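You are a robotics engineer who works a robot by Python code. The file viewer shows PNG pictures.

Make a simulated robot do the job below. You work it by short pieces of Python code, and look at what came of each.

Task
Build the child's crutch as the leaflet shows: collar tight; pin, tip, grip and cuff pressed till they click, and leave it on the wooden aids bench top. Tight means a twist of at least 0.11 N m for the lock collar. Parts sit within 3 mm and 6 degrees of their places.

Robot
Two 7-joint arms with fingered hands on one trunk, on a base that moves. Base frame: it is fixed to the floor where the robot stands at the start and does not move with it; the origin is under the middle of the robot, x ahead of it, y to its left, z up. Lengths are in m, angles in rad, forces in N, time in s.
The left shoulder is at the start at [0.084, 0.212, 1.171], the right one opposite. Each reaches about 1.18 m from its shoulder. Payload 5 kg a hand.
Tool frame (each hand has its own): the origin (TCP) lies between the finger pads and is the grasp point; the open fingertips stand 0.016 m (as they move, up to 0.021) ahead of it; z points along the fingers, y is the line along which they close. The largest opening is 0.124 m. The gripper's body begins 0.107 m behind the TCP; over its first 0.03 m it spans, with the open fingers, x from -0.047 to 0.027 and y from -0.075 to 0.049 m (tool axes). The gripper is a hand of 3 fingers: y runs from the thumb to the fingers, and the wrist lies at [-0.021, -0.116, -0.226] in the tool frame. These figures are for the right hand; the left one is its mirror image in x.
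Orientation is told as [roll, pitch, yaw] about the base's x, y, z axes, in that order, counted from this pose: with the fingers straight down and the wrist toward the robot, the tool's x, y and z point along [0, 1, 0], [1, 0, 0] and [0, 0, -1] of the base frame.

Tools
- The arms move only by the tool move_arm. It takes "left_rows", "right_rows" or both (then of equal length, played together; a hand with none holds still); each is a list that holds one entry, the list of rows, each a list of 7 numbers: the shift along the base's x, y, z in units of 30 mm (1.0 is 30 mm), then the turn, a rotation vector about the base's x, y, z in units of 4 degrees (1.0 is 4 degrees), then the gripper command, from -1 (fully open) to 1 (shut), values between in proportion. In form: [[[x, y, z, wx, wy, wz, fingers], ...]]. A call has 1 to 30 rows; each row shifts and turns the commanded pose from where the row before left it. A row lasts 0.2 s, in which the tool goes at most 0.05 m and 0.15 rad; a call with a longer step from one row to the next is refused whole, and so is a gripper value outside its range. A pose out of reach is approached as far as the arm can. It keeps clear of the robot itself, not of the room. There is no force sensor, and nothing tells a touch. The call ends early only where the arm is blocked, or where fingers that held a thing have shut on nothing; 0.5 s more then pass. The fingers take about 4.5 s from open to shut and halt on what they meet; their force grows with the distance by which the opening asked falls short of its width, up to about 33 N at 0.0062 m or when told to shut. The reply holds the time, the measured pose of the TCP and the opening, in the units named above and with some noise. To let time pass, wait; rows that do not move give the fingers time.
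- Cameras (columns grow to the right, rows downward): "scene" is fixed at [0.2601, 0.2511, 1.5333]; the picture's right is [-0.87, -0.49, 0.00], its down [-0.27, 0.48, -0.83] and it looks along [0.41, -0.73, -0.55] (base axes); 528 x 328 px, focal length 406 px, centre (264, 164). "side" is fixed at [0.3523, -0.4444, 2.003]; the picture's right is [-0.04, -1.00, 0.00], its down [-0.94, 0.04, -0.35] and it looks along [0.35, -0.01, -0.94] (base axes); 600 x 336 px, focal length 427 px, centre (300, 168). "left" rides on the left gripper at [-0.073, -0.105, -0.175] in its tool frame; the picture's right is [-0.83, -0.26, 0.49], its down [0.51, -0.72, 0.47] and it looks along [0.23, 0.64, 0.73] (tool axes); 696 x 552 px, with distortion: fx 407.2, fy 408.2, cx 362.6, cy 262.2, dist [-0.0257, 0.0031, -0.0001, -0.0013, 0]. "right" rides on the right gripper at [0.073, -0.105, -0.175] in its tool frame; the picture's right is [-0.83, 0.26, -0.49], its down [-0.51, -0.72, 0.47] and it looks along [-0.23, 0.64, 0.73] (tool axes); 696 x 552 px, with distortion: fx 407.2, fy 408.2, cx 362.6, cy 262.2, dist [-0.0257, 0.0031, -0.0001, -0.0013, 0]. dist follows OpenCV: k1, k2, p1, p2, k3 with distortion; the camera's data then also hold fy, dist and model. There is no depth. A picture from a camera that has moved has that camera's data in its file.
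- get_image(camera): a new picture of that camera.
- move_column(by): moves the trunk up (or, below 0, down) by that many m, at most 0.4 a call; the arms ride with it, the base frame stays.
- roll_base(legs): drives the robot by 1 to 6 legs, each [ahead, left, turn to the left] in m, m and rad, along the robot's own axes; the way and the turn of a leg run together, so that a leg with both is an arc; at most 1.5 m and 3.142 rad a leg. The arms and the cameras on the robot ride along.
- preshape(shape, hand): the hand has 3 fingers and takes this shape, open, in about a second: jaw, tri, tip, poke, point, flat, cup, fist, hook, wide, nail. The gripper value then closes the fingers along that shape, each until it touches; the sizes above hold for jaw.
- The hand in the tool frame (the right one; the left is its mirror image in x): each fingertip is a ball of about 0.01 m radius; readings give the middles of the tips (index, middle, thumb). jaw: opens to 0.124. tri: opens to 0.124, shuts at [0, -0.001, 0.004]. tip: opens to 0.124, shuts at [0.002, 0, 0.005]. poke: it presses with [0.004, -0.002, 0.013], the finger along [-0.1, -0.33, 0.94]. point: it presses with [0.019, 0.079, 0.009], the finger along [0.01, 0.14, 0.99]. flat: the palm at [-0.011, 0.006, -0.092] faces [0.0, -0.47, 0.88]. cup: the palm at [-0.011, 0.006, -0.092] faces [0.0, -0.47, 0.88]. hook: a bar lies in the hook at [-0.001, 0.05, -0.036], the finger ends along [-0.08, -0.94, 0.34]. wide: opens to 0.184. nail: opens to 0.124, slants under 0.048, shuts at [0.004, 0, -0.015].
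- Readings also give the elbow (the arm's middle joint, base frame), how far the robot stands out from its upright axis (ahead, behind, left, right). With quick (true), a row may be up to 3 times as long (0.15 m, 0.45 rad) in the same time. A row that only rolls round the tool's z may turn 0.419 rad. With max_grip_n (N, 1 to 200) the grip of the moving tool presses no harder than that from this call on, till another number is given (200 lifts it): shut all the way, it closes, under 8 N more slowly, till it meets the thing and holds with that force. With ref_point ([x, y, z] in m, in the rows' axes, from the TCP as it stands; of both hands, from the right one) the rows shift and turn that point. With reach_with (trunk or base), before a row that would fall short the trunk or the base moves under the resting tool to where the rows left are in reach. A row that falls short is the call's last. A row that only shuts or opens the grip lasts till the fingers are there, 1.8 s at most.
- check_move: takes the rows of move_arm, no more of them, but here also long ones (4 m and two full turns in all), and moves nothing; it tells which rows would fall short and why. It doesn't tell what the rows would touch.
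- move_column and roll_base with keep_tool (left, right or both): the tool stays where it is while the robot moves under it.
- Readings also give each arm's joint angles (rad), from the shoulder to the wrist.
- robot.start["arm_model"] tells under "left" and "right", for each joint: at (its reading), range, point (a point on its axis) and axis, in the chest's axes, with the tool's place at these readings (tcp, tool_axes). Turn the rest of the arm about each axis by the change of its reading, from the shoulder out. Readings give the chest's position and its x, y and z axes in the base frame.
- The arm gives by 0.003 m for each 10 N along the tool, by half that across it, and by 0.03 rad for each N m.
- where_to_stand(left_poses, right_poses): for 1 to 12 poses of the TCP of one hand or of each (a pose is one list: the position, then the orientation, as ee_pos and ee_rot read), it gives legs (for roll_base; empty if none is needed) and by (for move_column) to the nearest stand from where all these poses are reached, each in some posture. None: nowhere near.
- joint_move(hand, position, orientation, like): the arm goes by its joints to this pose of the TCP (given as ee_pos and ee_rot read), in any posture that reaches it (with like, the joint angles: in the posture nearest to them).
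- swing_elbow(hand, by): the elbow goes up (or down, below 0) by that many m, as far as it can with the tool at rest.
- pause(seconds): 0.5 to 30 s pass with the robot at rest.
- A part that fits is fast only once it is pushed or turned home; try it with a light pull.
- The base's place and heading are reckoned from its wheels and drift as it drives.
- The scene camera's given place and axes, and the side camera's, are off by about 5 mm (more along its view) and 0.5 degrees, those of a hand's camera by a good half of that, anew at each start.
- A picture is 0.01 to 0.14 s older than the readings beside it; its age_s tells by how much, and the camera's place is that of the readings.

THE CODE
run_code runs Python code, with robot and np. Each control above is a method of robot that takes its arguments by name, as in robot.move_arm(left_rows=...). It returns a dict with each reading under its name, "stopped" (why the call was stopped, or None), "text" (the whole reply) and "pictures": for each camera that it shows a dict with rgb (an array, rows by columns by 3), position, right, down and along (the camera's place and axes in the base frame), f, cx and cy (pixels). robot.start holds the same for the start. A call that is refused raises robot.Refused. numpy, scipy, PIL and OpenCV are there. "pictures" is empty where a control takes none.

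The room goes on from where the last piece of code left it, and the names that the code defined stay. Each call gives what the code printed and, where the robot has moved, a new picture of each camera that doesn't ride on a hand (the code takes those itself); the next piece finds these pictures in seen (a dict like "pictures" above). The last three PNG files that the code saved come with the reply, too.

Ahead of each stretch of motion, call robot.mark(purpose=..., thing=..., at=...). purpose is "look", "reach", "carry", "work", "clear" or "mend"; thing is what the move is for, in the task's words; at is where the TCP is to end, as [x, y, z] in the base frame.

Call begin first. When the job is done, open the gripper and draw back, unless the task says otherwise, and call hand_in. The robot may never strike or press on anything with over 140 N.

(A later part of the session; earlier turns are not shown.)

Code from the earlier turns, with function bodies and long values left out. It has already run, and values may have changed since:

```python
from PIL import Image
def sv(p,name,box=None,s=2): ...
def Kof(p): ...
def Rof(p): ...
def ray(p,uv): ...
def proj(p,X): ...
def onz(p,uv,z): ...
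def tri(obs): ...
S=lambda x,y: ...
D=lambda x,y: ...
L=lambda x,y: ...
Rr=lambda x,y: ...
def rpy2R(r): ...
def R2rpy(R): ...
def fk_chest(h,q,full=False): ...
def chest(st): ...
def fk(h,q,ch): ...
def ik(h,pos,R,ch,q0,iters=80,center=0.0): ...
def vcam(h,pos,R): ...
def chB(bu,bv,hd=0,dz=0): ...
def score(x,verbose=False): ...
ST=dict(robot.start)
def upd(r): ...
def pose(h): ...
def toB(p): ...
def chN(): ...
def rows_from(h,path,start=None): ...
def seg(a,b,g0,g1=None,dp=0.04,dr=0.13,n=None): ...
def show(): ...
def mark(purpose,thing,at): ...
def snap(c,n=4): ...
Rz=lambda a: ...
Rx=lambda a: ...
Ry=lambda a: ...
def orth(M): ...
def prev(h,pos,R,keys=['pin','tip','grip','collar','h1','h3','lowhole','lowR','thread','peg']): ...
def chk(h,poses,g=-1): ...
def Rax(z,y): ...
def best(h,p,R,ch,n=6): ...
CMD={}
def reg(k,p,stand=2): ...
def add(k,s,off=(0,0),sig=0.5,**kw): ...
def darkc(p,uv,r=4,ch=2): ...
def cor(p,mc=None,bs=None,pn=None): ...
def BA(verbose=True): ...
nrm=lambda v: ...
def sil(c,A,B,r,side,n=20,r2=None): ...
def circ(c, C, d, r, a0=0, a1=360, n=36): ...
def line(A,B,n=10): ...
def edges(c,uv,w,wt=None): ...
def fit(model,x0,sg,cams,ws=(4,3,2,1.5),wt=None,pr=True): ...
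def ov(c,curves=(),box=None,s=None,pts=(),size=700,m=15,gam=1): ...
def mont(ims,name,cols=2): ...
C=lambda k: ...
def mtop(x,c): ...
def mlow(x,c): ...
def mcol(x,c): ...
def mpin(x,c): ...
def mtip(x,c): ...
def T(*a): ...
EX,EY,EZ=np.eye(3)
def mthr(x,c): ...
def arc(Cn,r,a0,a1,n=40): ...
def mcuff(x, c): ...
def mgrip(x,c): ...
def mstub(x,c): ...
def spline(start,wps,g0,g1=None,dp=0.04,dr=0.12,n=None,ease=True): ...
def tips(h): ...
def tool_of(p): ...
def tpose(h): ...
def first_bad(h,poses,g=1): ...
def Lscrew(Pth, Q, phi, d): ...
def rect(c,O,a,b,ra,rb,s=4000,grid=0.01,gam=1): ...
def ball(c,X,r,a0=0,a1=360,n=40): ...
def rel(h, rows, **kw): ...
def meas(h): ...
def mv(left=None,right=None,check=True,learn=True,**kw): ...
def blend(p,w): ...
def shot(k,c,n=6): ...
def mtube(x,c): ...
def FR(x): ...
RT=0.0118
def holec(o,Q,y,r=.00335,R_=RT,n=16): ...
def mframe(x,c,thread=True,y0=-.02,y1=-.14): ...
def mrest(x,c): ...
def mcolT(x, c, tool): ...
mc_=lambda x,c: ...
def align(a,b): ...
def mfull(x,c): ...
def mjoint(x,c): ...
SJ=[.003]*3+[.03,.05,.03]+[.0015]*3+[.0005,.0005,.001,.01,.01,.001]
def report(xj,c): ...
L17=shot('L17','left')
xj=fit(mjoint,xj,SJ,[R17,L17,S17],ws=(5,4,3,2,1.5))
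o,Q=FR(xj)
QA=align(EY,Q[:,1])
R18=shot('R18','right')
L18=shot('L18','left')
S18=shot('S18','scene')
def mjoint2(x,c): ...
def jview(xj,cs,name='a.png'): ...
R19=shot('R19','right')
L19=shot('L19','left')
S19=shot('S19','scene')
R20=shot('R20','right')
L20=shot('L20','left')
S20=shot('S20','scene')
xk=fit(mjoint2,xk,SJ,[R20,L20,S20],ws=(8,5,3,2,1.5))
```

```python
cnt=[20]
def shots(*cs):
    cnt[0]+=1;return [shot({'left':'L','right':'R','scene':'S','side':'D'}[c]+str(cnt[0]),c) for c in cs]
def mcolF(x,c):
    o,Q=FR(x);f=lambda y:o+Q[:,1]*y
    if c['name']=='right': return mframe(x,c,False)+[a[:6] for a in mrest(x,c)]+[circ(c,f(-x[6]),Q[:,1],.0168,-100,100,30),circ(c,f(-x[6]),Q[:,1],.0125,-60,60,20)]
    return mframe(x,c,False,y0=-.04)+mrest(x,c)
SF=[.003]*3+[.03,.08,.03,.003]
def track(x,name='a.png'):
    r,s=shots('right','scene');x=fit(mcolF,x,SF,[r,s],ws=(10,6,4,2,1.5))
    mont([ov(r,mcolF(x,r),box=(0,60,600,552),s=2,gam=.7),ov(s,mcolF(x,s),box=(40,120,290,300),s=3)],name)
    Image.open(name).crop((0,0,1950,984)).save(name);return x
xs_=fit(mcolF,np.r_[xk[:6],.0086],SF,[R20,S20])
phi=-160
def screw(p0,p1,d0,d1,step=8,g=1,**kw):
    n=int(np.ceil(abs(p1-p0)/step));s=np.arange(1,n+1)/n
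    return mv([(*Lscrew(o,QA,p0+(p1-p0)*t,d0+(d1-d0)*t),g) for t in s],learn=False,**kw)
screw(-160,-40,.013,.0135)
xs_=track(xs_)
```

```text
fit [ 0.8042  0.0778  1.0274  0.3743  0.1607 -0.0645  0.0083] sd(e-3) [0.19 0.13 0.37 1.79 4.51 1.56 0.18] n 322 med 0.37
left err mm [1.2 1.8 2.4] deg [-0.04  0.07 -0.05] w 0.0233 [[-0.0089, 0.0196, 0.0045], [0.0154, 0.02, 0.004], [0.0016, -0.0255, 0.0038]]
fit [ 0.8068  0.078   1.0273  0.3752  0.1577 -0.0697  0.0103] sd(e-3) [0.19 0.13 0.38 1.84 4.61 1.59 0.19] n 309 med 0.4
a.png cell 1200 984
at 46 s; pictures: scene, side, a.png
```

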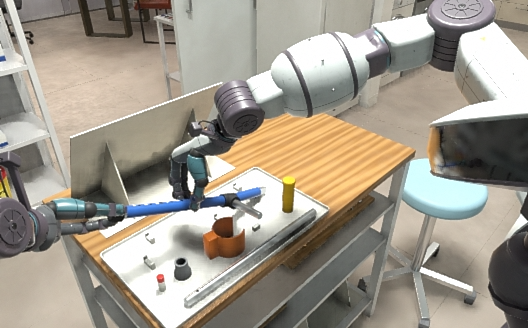

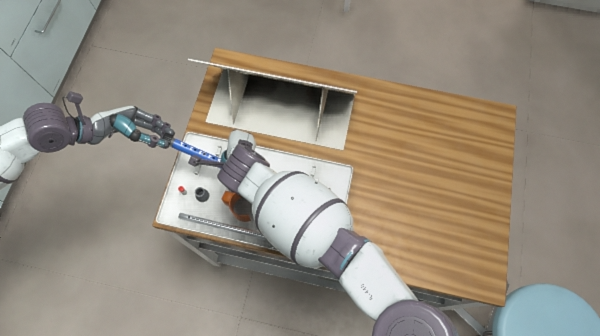

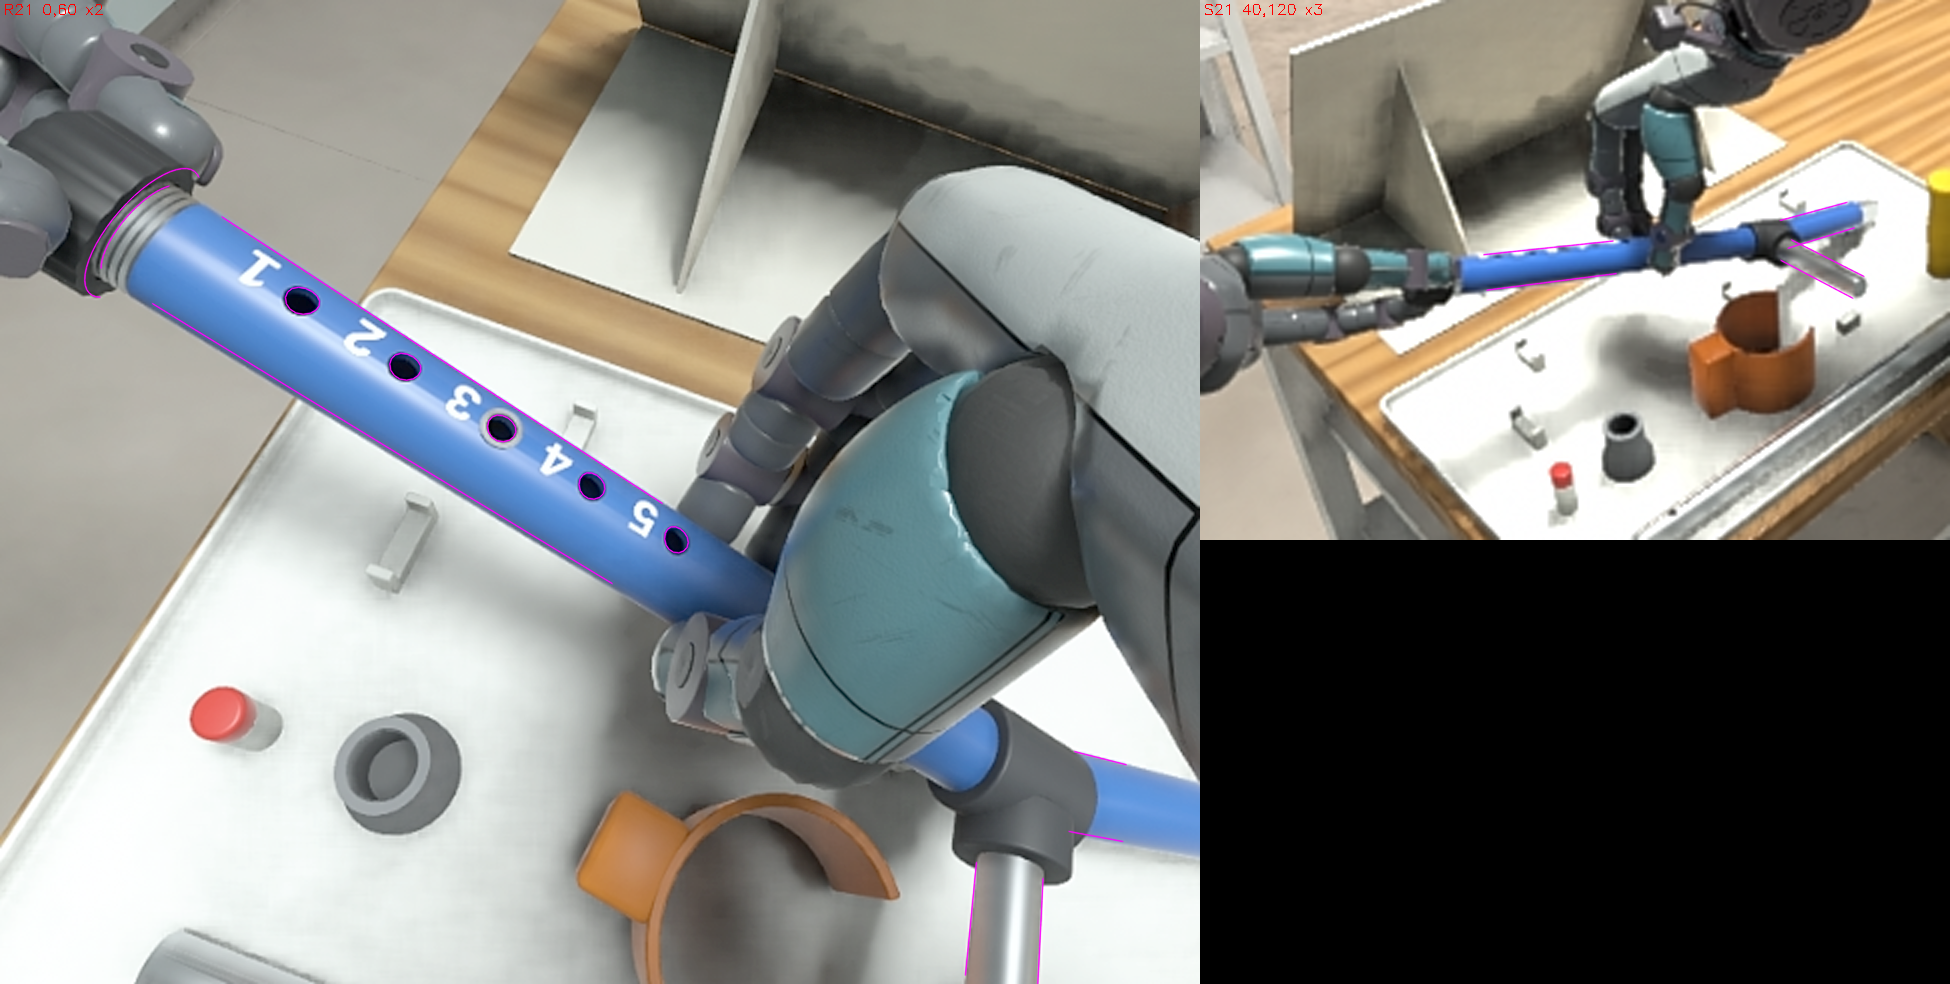

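```python
def strip(k,x,y0=.012,y1=-.05):
    c=C(k);o,Q=FR(x);w=c['position']-o;w=nrm(w-Q[:,1]*(w@Q[:,1]))
    return rect(c,o+w*.0123,-Q[:,1],np.cross(w,Q[:,1]),(-y0,-y1),(-.022,.022),s=10000,grid=.004,gam=.7)
hist=[('R20',xk[:6].copy()),('R21',xs_.copy())]
screw(-40,75,.0135,.014)
xs_=track(xs_);hist.append(('R22',xs_.copy()))
if abs(xs_[4]-.158)<.04:
    screw(75,180,.014,.0145)
    xs_=track(xs_);hist.append(('R23',xs_.copy()))
mont([strip(*h) for h in hist],'b.png',2);show()
```

```text
left err mm [2.3 2.  1. ] deg [-0.03  0.01  0.2 ] w 0.0233 [[-0.0091, 0.0201, 0.0045], [0.0148, 0.0199, 0.0055], [-0.0002, -0.0251, 0.0039]]
fit [ 0.8072  0.0769  1.028   0.3785  0.1355 -0.0823  0.0121] sd(e-3) [0.19 0.13 0.37 1.84 4.61 1.61 0.18] n 303 med 0.28
a.png cell 1200 984
left err mm [1.  0.6 1.8] deg [-0.19 -0.17 -0.29] w 0.0233 [[-0.0091, 0.0201, 0.0045], [0.015, 0.0211, 0.0055], [-0.0002, -0.0251, 0.0039]]
fit [ 0.8049  0.0772  1.0274  0.3766  0.1377 -0.0688  0.0122] sd(e-3) [0.18 0.13 0.36 1.78 4.5  1.54 0.18] n 315 med 0.3
a.png cell 1200 984
b.png cell 620 440
t 53.0 stopped None base [0.0203, -0.0288, -0.265] chest [0.0831, -0.0448, 1.187]
left [0.8037 0.0815 1.0275] [ 69.1  -0.7 174.5] w 0.0233 q [1.777, 0.522, -0.948, 1.035, 2.436, -2.016, -2.805] elb [0.5237 0.402  1.0498]
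right [ 0.7927 -0.0794  0.9725] [17.9 10.  -0.2] w 0.0193 q [-0.592, 2.449, 1.054, 1.862, 1.447, -0.824, 1.374] elb [ 0.4722 -0.5178  1.3205]
at 53 s; pictures: scene, side, a.png, b.png
```

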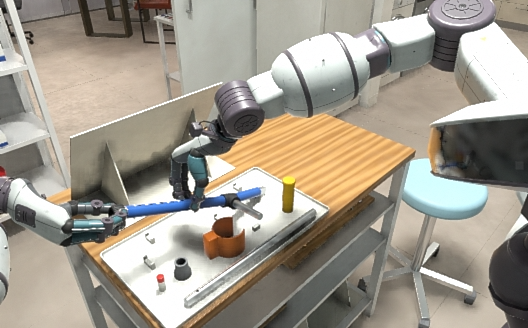

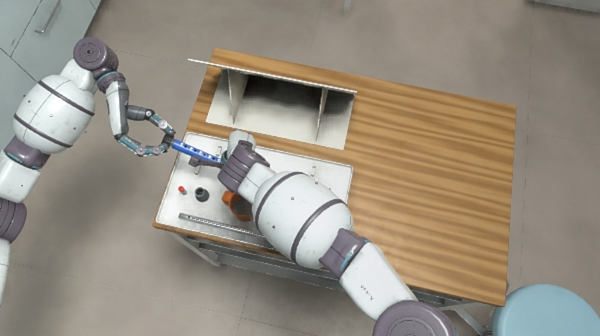

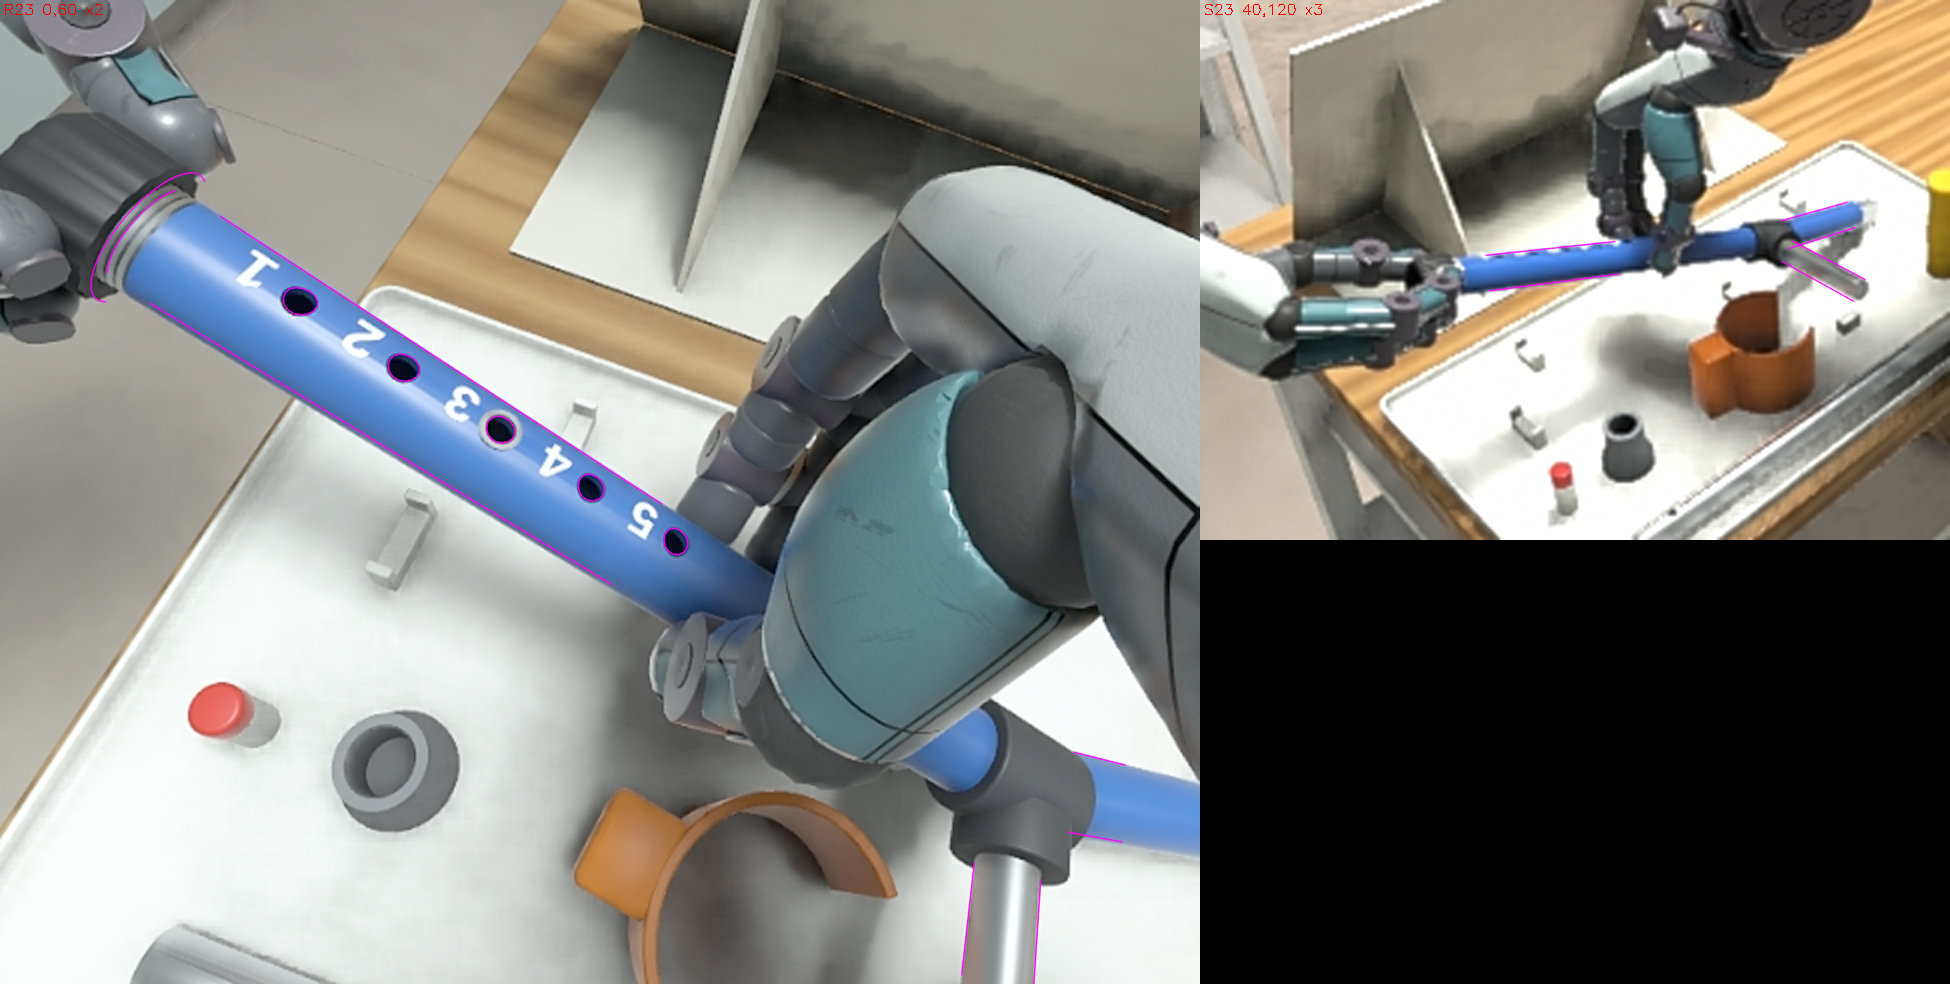

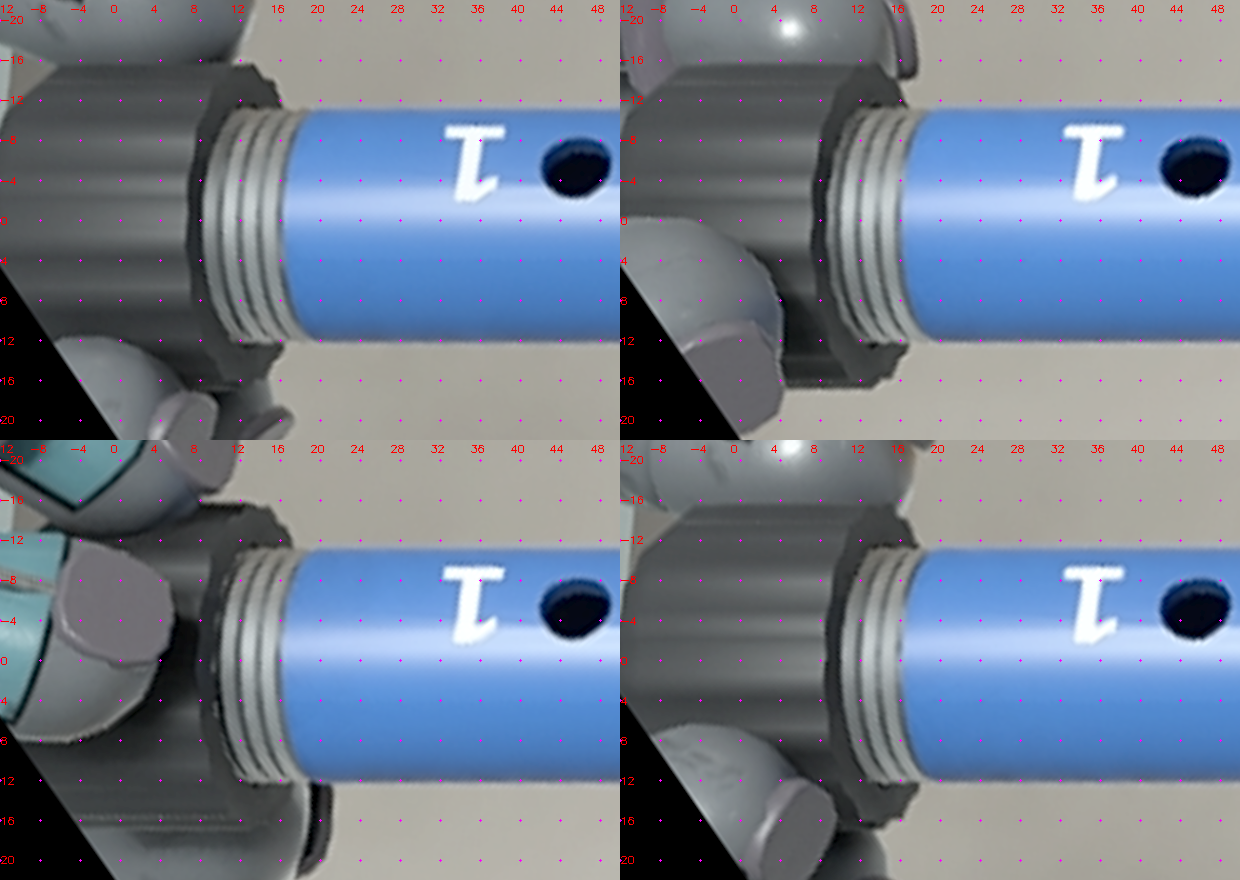

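```python
def rewind(p0,p1,d0,d1,g=0.25):
    n=int(np.ceil(abs(p1-p0)/20));s=np.arange(1,n+1)/n;s=s-0.2*np.sin(2*np.pi*s)/(2*np.pi)
    pth=[(*Lscrew(o,QA,p0,d0),1),(*Lscrew(o,QA,p0,d0),g)]+[(*Lscrew(o,QA,p0+(p1-p0)*t,d0+(d1-d0)*t),g) for t in s]
    return mv(pth,learn=False,quick=True)
rewind(180,-155,.012,.0118)
xs_=track(xs_);hist.append(('R%d'%cnt[0],xs_.copy()));show()
```

```text
left err mm [0.9 1.3 1.6] deg [ 0.24 -0.04  0.18] w 0.0459 [[-0.008, 0.0319, 0.0049], [0.015, 0.0325, 0.005], [0.0, -0.0335, 0.0048]]
fit [ 0.7982  0.0802  1.0271  0.367   0.1408 -0.0315  0.014 ] sd(e-3) [0.19 0.13 0.39 1.87 4.76 1.61 0.18] n 306 med 0.39
a.png cell 1200 984
t 58.8 stopped None base [0.0204, -0.0288, -0.265] chest [0.0834, -0.0447, 1.1874]
left [0.8061 0.0848 1.0273] [ 66.9  22.2 165.5] w 0.0459 q [2.136, 0.639, -1.614, 1.145, 2.599, -1.798, 2.873] elb [0.5208 0.4428 1.1841]
right [ 0.7913 -0.0773  0.973 ] [18. 10. -0.] w 0.0188 q [-0.592, 2.45, 1.054, 1.861, 1.449, -0.822, 1.37] elb [ 0.4716 -0.5167  1.3208]
at 59 s; pictures: scene, side, a.png
```

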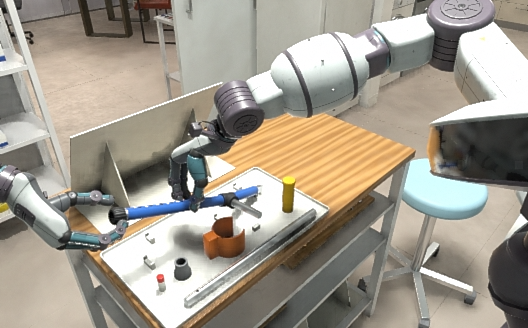

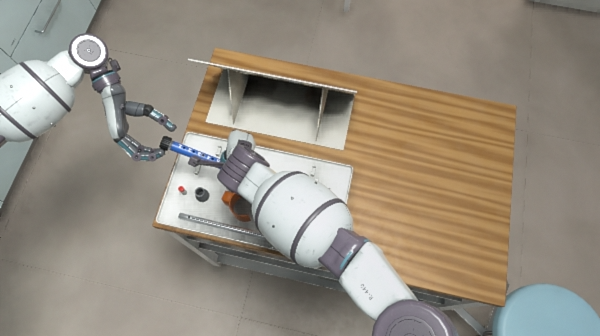

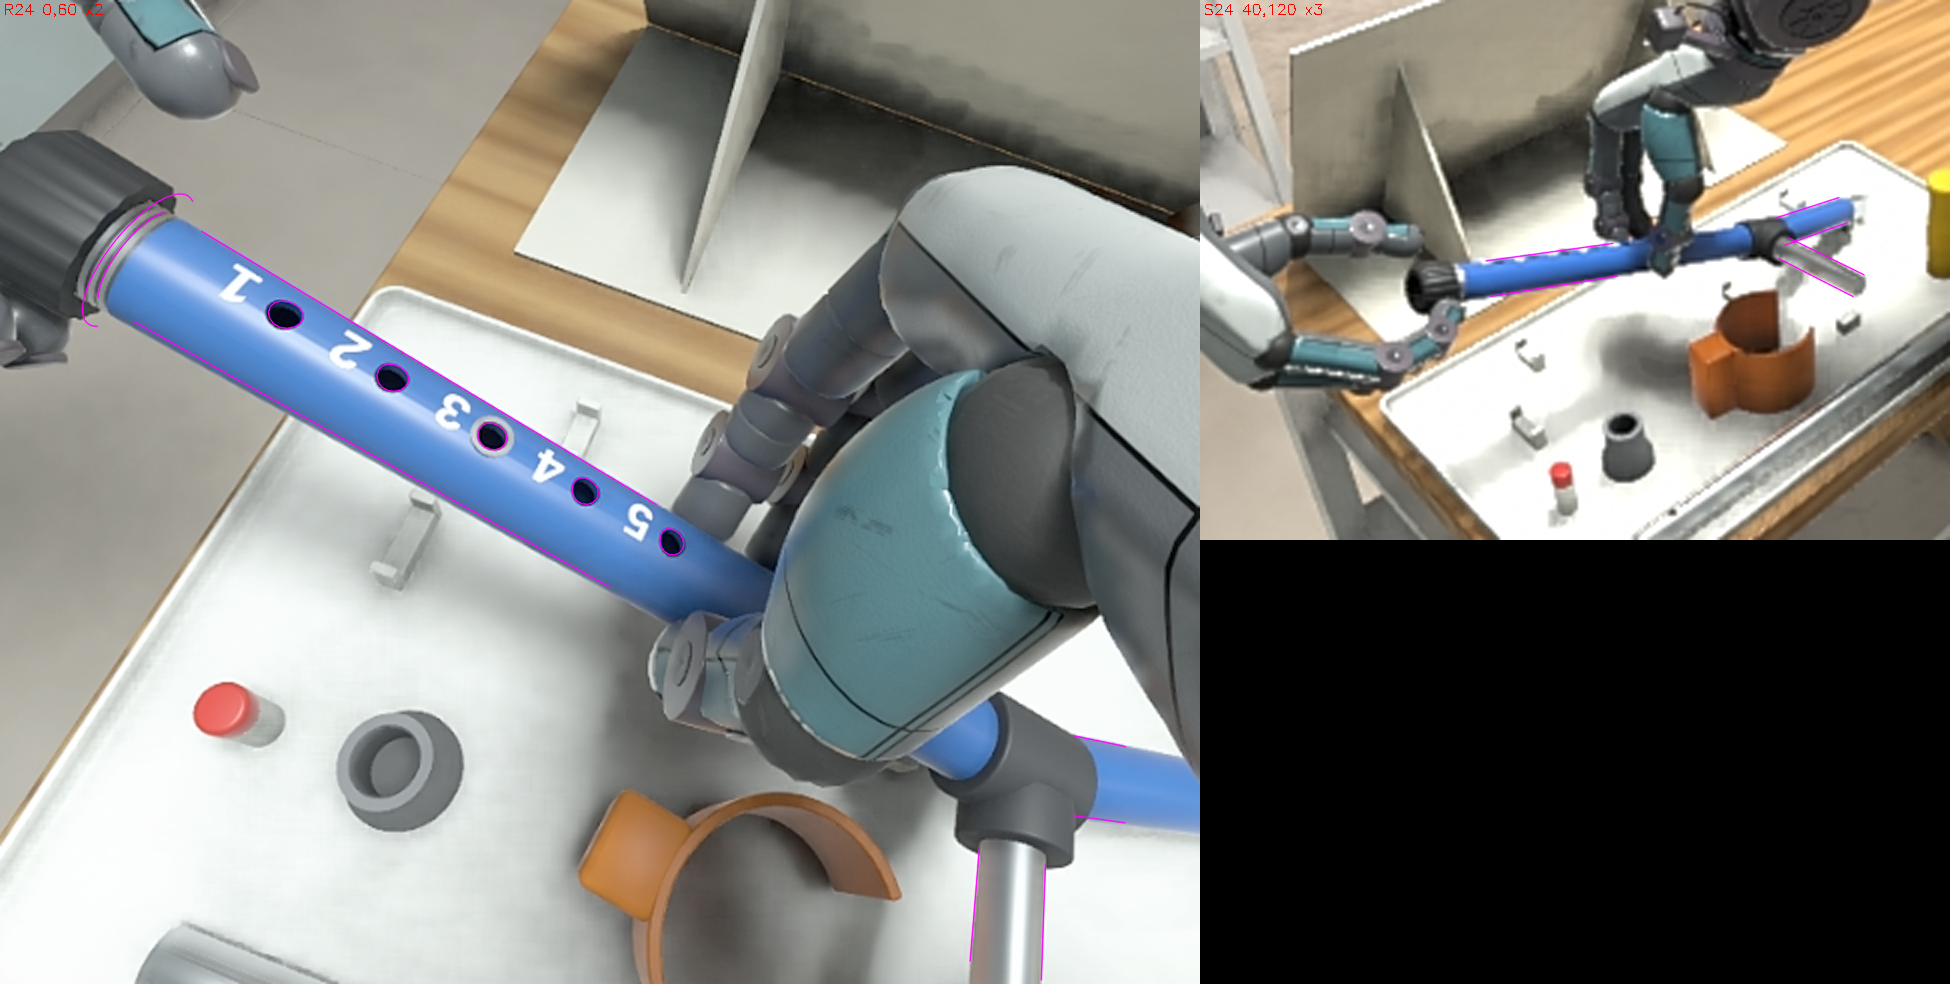

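```python
def mF(x,c):
    if c['name']=='right': return mframe(x,c,False)+[a[:6] for a in mrest(x,c)]
    return mframe(x,c,False,y0=-.04)+mrest(x,c)
def depth(k,x):
    c=C(k);o,Q=FR(x);w=c['position']-o;w=nrm(w-Q[:,1]*(w@Q[:,1]))
    a=rect(c,o+w*.0123,-Q[:,1],np.cross(w,Q[:,1]),(.007,.021),(-.002,.002),s=20000,grid=0).astype(float).mean(0)
    g=a.mean(1);dark=np.where(g<g.min()+22)[0];i=dark[dark<g.argmin()+40].max();return round(7+i/20,2)
def track(x):
    r,s=shots('right','scene');x=fit(mF,x[:6],SF[:6],[r,s],ws=(10,6,4,2,1.5),pr=False);hist.append((r['key'],x.copy()));print(r['key'],x,'depth',depth(r['key'],x));return x
print([depth(*h) for h in hist])
o,Q=FR(xs_);QA=align(EY,Q[:,1])
g=Lscrew(o,QA,-155,.0113)
mv([(*g,.25),(*g,1),(*g,1)],learn=False,max_grip_n=16)
xs_=track(xs_);r0=xs_[4];phi=-155;d=.0113
for p1 in(-45,40,110,175):
    d1=d+.002*(p1-phi)/360;screw(phi,p1,d,d1);phi,d=p1,d1;xs_=track(xs_)
    if abs(xs_[4]-r0)>.035: break
mont([strip(*h) for h in hist[-6:]],'b.png',3)
```

```text
[np.float64(8.1), np.float64(8.5), np.float64(9.1), np.float64(9.95), np.float64(9.75)]
left err mm [2.3 0.5 1.4] deg [ 0.17 -0.02  0.04] w 0.0259 [[-0.008, 0.0214, 0.0048], [0.0161, 0.0211, 0.0043], [-0.0006, -0.0233, 0.0027]]
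R25 [ 0.7979  0.0802  1.0274  0.3675  0.1413 -0.0286] depth 9.8
left err mm [0.8 0.9 1.6] deg [ 0.23 -0.01  0.17] w 0.0248 [[-0.0094, 0.0205, 0.0049], [0.0161, 0.0211, 0.0043], [-0.0006, -0.0233, 0.0027]]
R26 [ 0.7997  0.0808  1.0263  0.3651  0.1347 -0.0406] depth 10.25
left err mm [1.3 1.  1.5] deg [-0.21  0.29  0.16] w 0.0249 [[-0.0094, 0.0205, 0.0049], [0.0161, 0.0211, 0.0043], [-0.0006, -0.0233, 0.0027]]
R27 [ 0.8012  0.0795  1.0281  0.3731  0.1222 -0.0506] depth 10.65
left err mm [1.6 0.9 0.6] deg [-0.09 -0.23 -0.15] w 0.0254 [[-0.0079, 0.0211, 0.0052], [0.0143, 0.0206, 0.0053], [-0.0006, -0.0233, 0.0027]]
R28 [ 0.7992  0.0791  1.0284  0.3746  0.1192 -0.0387] depth 11.85
left err mm [1.5 0.7 0.3] deg [ 0.29  0.13 -0.27] w 0.0254 [[-0.0079, 0.0211, 0.0052], [0.0143, 0.0206, 0.0053], [-0.0006, -0.0233, 0.0027]]
R29 [ 0.7975  0.0793  1.0271  0.3701  0.1263 -0.032 ] depth 12.0
b.png cell 620 440
at 71 s; pictures: scene, side, b.png
```

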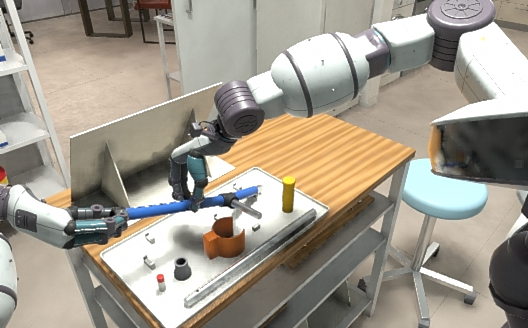

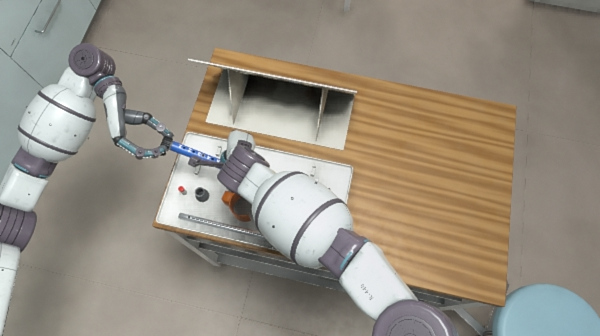

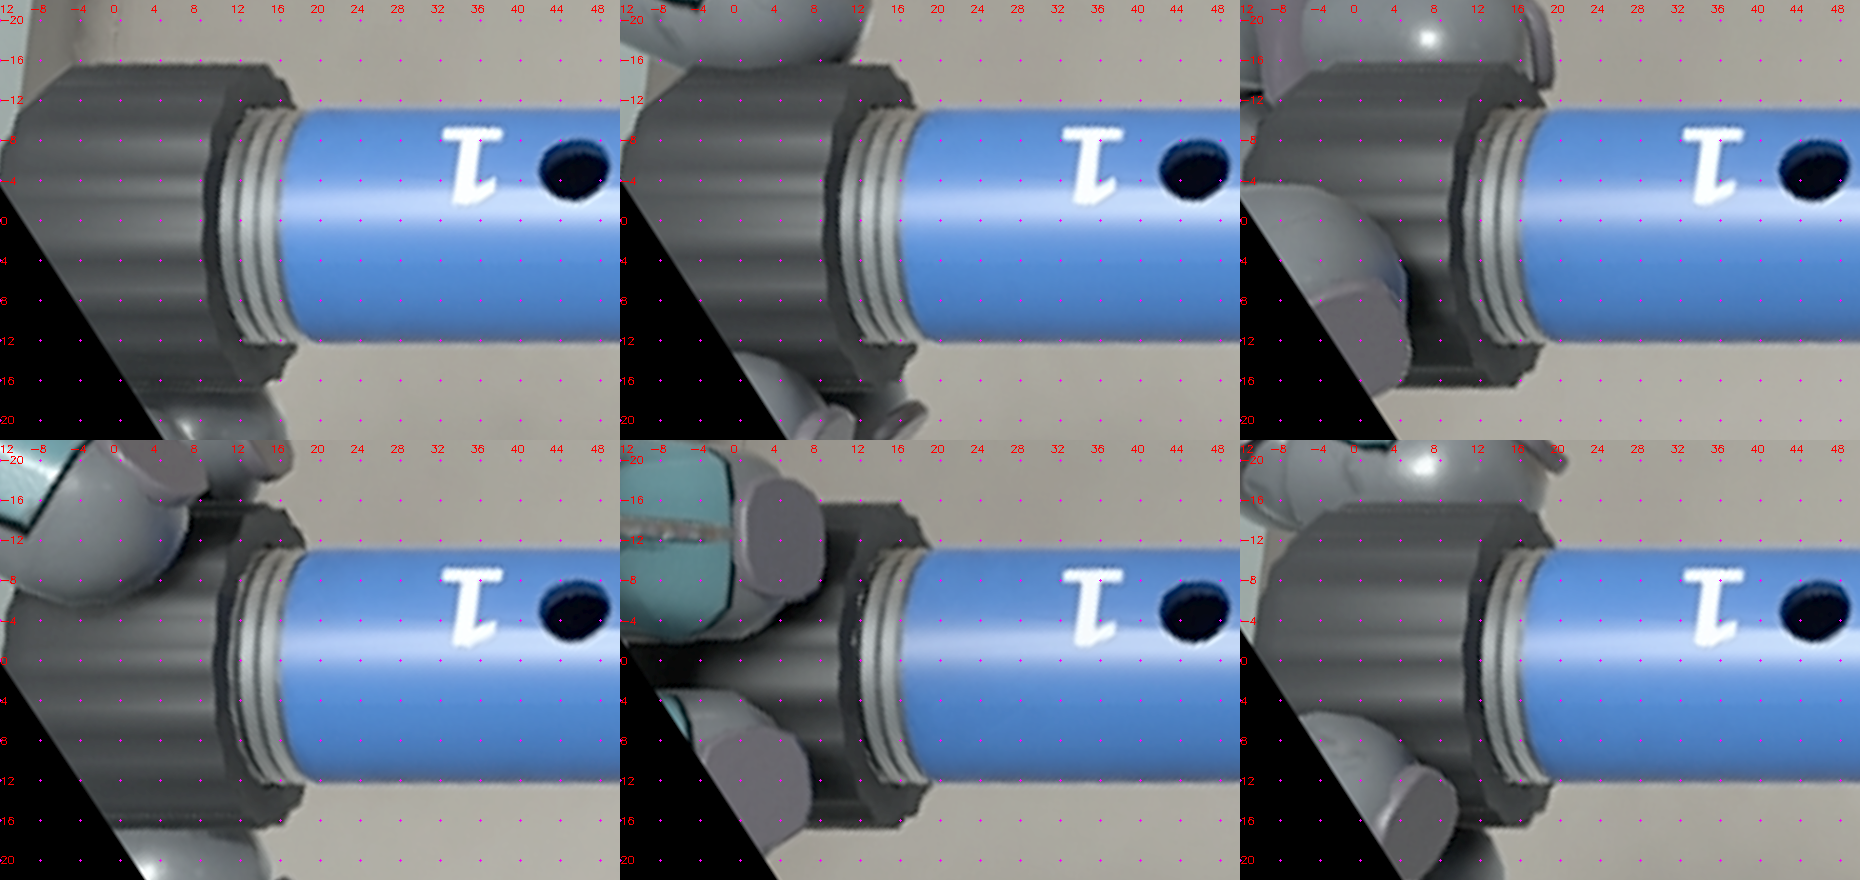

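```python
def stroke(dep,stops):
    global o,Q,QA,xs_,phi,d
    d=dep+.0015
    rewind(phi,-155,d,d,g=0.2);xs_=track(xs_)
    o,Q=FR(xs_);QA=align(EY,Q[:,1]);g=Lscrew(o,QA,-155,d)
    mv([(*g,.2),(*g,1),(*g,1)],learn=False)
    xs_=track(xs_);r0=xs_[4];phi=-155;shot('L%d'%cnt[0],'left')
    for p1 in stops:
        d1=d+.002*(p1-phi)/360;screw(phi,p1,d,d1,step=8.4);phi,d=p1,d1;xs_=track(xs_);shot('L%d'%cnt[0],'left')
        if abs(xs_[4]-r0)>.04: break
stroke(.0118,(-80,0,90,175));print(phi)
mont([strip(*h) for h in hist[-6:]],'b.png',3)
```

```text
left err mm [1.5 0.6 1.9] deg [ 0.27 -0.1  -0.26] w 0.0489 [[-0.0091, 0.0337, 0.005], [0.0144, 0.0343, 0.0055], [-0.001, -0.0362, 0.0041]]
R30 [ 0.7974  0.0789  1.0266  0.3675  0.1319 -0.0286] depth 11.9
left err mm [1.5 1.1 0.9] deg [ 0.2  -0.01 -0.07] w 0.0259 [[-0.0081, 0.0218, 0.0052], [0.0155, 0.0219, 0.0045], [-0.0002, -0.0249, 0.0041]]
R31 [ 0.7959  0.079   1.0268  0.3673  0.1299 -0.0201] depth 11.95
left err mm [1.6 0.7 2.2] deg [-0.08  0.06  0.09] w 0.0242 [[-0.0092, 0.0215, 0.0046], [0.0155, 0.0219, 0.0045], [-0.0002, -0.0249, 0.0041]]
R32 [ 0.7978  0.0797  1.026   0.3631  0.1505 -0.0274] depth 8.95
left err mm [0.9 1.2 1.1] deg [-0.15  0.13  0.09] w 0.0247 [[-0.0092, 0.0215, 0.0046], [0.0155, 0.0219, 0.0045], [-0.0002, -0.0249, 0.0041]]
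R33 [ 0.8003  0.0791  1.0267  0.3673  0.1523 -0.0403] depth 12.5
left err mm [1.8 1.1 1.2] deg [-0.06 -0.29  0.15] w 0.026 [[-0.0092, 0.0215, 0.0046], [0.0155, 0.0219, 0.0045], [0.0006, -0.024, 0.0027]]
R34 [ 0.8005  0.0799  1.029   0.3731  0.1459 -0.039 ] depth 13.65
left err mm [1.7 0.6 1.6] deg [ 0.02 -0.07 -0.13] w 0.025 [[-0.0092, 0.0215, 0.0046], [0.0151, 0.0212, 0.005], [-0.0002, -0.0249, 0.0027]]
R35 [ 0.7975  0.0793  1.0277  0.3701  0.1459 -0.019 ] depth 13.85
175
b.png cell 620 440
at 90 s; pictures: scene, side, b.png
```

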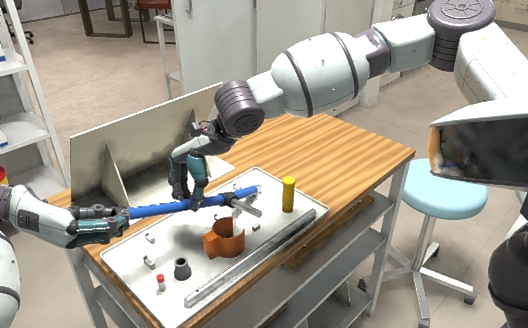

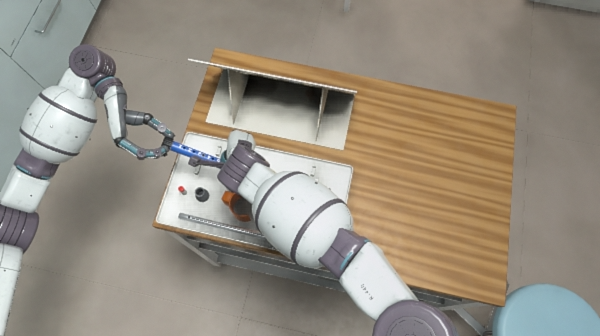

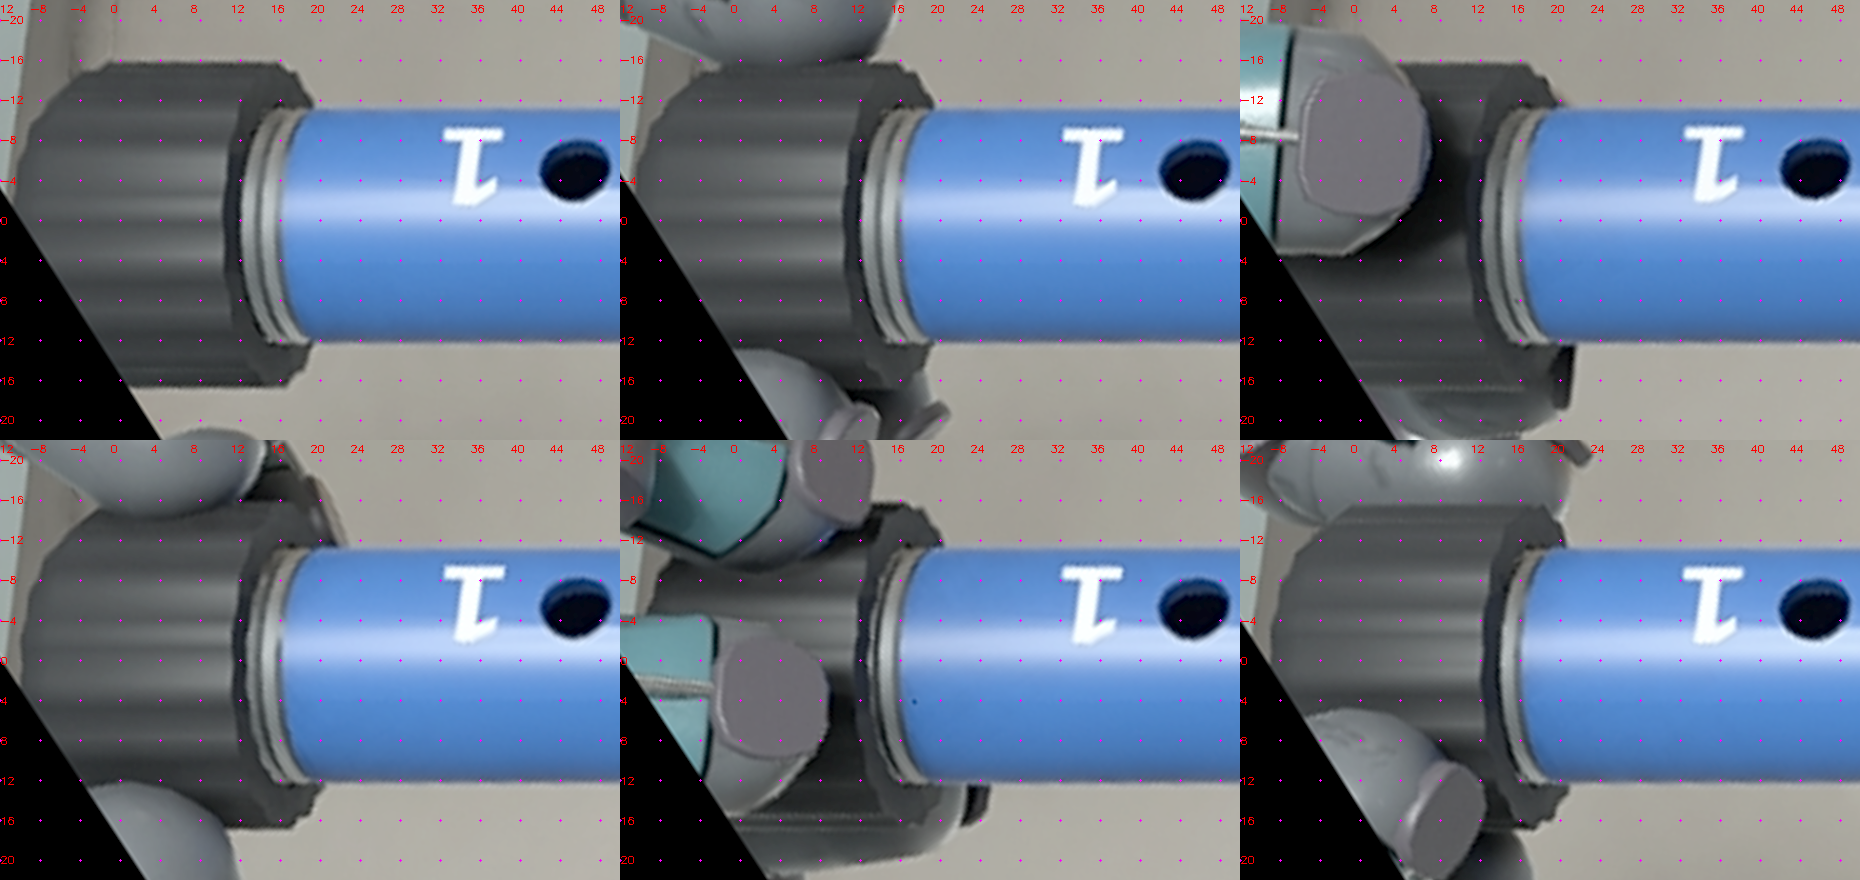

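```python
stroke(.0137,(-60,10,90,175));print(phi)
mont([strip(*h) for h in hist[-6:]],'b.png',3)
```

```text
left err mm [3.4 2.2 1.1] deg [0.27 0.18 0.14] w 0.0484 [[-0.0075, 0.0342, 0.005], [0.0165, 0.0342, 0.0051], [0.0, -0.0363, 0.0036]]
R36 [ 0.7974  0.0793  1.0262  0.3659  0.1545 -0.0207] depth 14.1
left err mm [2.2 1.6 1.5] deg [0.02 0.18 0.31] w 0.0246 [[-0.0098, 0.0204, 0.0049], [0.015, 0.0205, 0.0059], [-0.0006, -0.0241, 0.0028]]
R37 [ 0.7977  0.0795  1.0268  0.3672  0.1538 -0.0244] depth 14.1
left err mm [2.8 0.3 1.1] deg [-0.1   0.26  0.16] w 0.0233 [[-0.0098, 0.0204, 0.0049], [0.0161, 0.0201, 0.0049], [-0.0032, -0.0248, 0.0038]]
R38 [ 0.8003  0.0785  1.0263  0.3666  0.0739 -0.0577] depth 10.7
-60
b.png cell 620 440
at 101 s; pictures: scene, side, b.png
```

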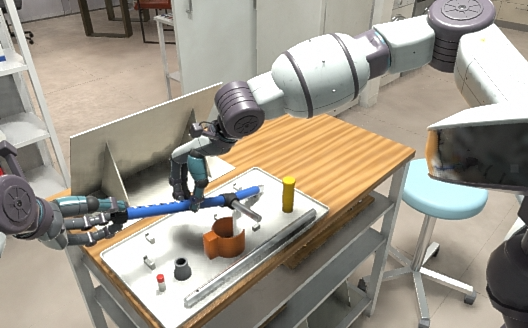

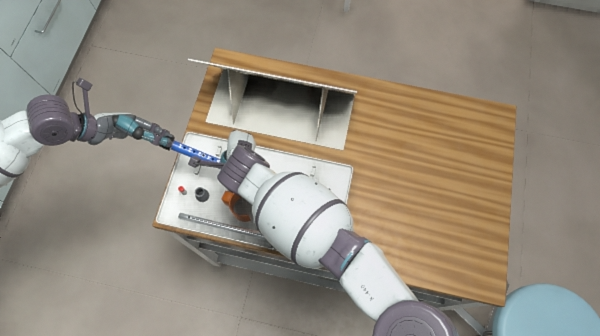

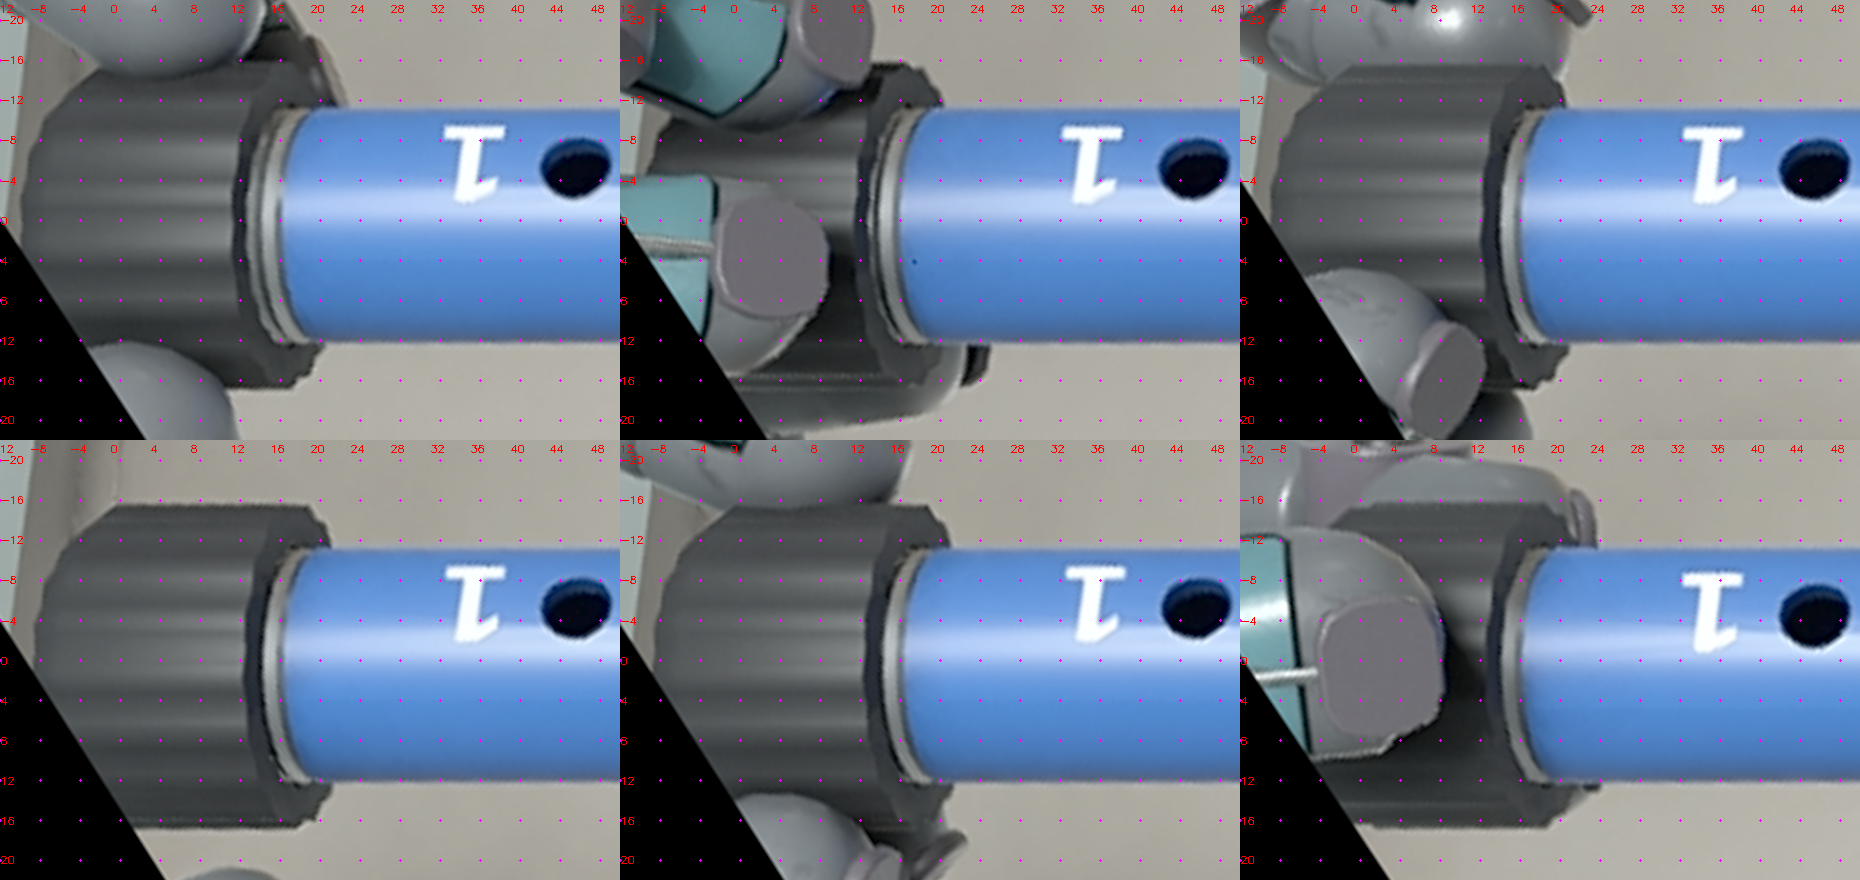

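```python
mv(None,[(*CMD['right'],1)],learn=False,max_grip_n=33)
xs_=track(xs_)
mv([(*CMD['left'],1)]+[(*Lscrew(o,QA,phi+a,d),1) for a in(5,10,15)],learn=False,max_grip_n=24);phi+=15
xs_=track(xs_);shot('L%d'%cnt[0],'left');print(ST['right_fingertips'])
mont([ov(C(k),box=(0,0,696,552),s=1) for k in['R37','R40','L38','L40']],'a.png',2)
mont([ov(C(k),box=(300,280,420,420),s=5,gam=.55) for k in['L37','L38','L40']],'b.png',3)
```

```text
right err mm [-0.4 -0.5 -0.3] deg [-0.11 -0.37  0.  ] w 0.0191 [[0.0064, 0.0171, 0.0042], [-0.0162, 0.0164, 0.0041], [0.0002, -0.0216, 0.0039]]
R39 [ 0.8003  0.0795  1.0261  0.3627  0.0685 -0.0599] depth 10.5
left err mm [2.3 1.4 0.2] deg [ 0.22 -0.1   0.21] w 0.024 [[-0.0104, 0.0173, 0.0039], [0.0157, 0.0229, 0.0049], [0.0064, -0.0217, 0.0033]]
R40 [ 0.8063  0.0826  1.0134  0.3642  0.0327 -0.0995] depth 9.45
[[0.0067, 0.0067, 0.0021], [-0.0154, 0.0066, 0.0003], [-0.0007, -0.0056, -0.0012]]
a.png cell 696 552
b.png cell 600 700
at 103 s; pictures: scene, side, a.png, b.png
```

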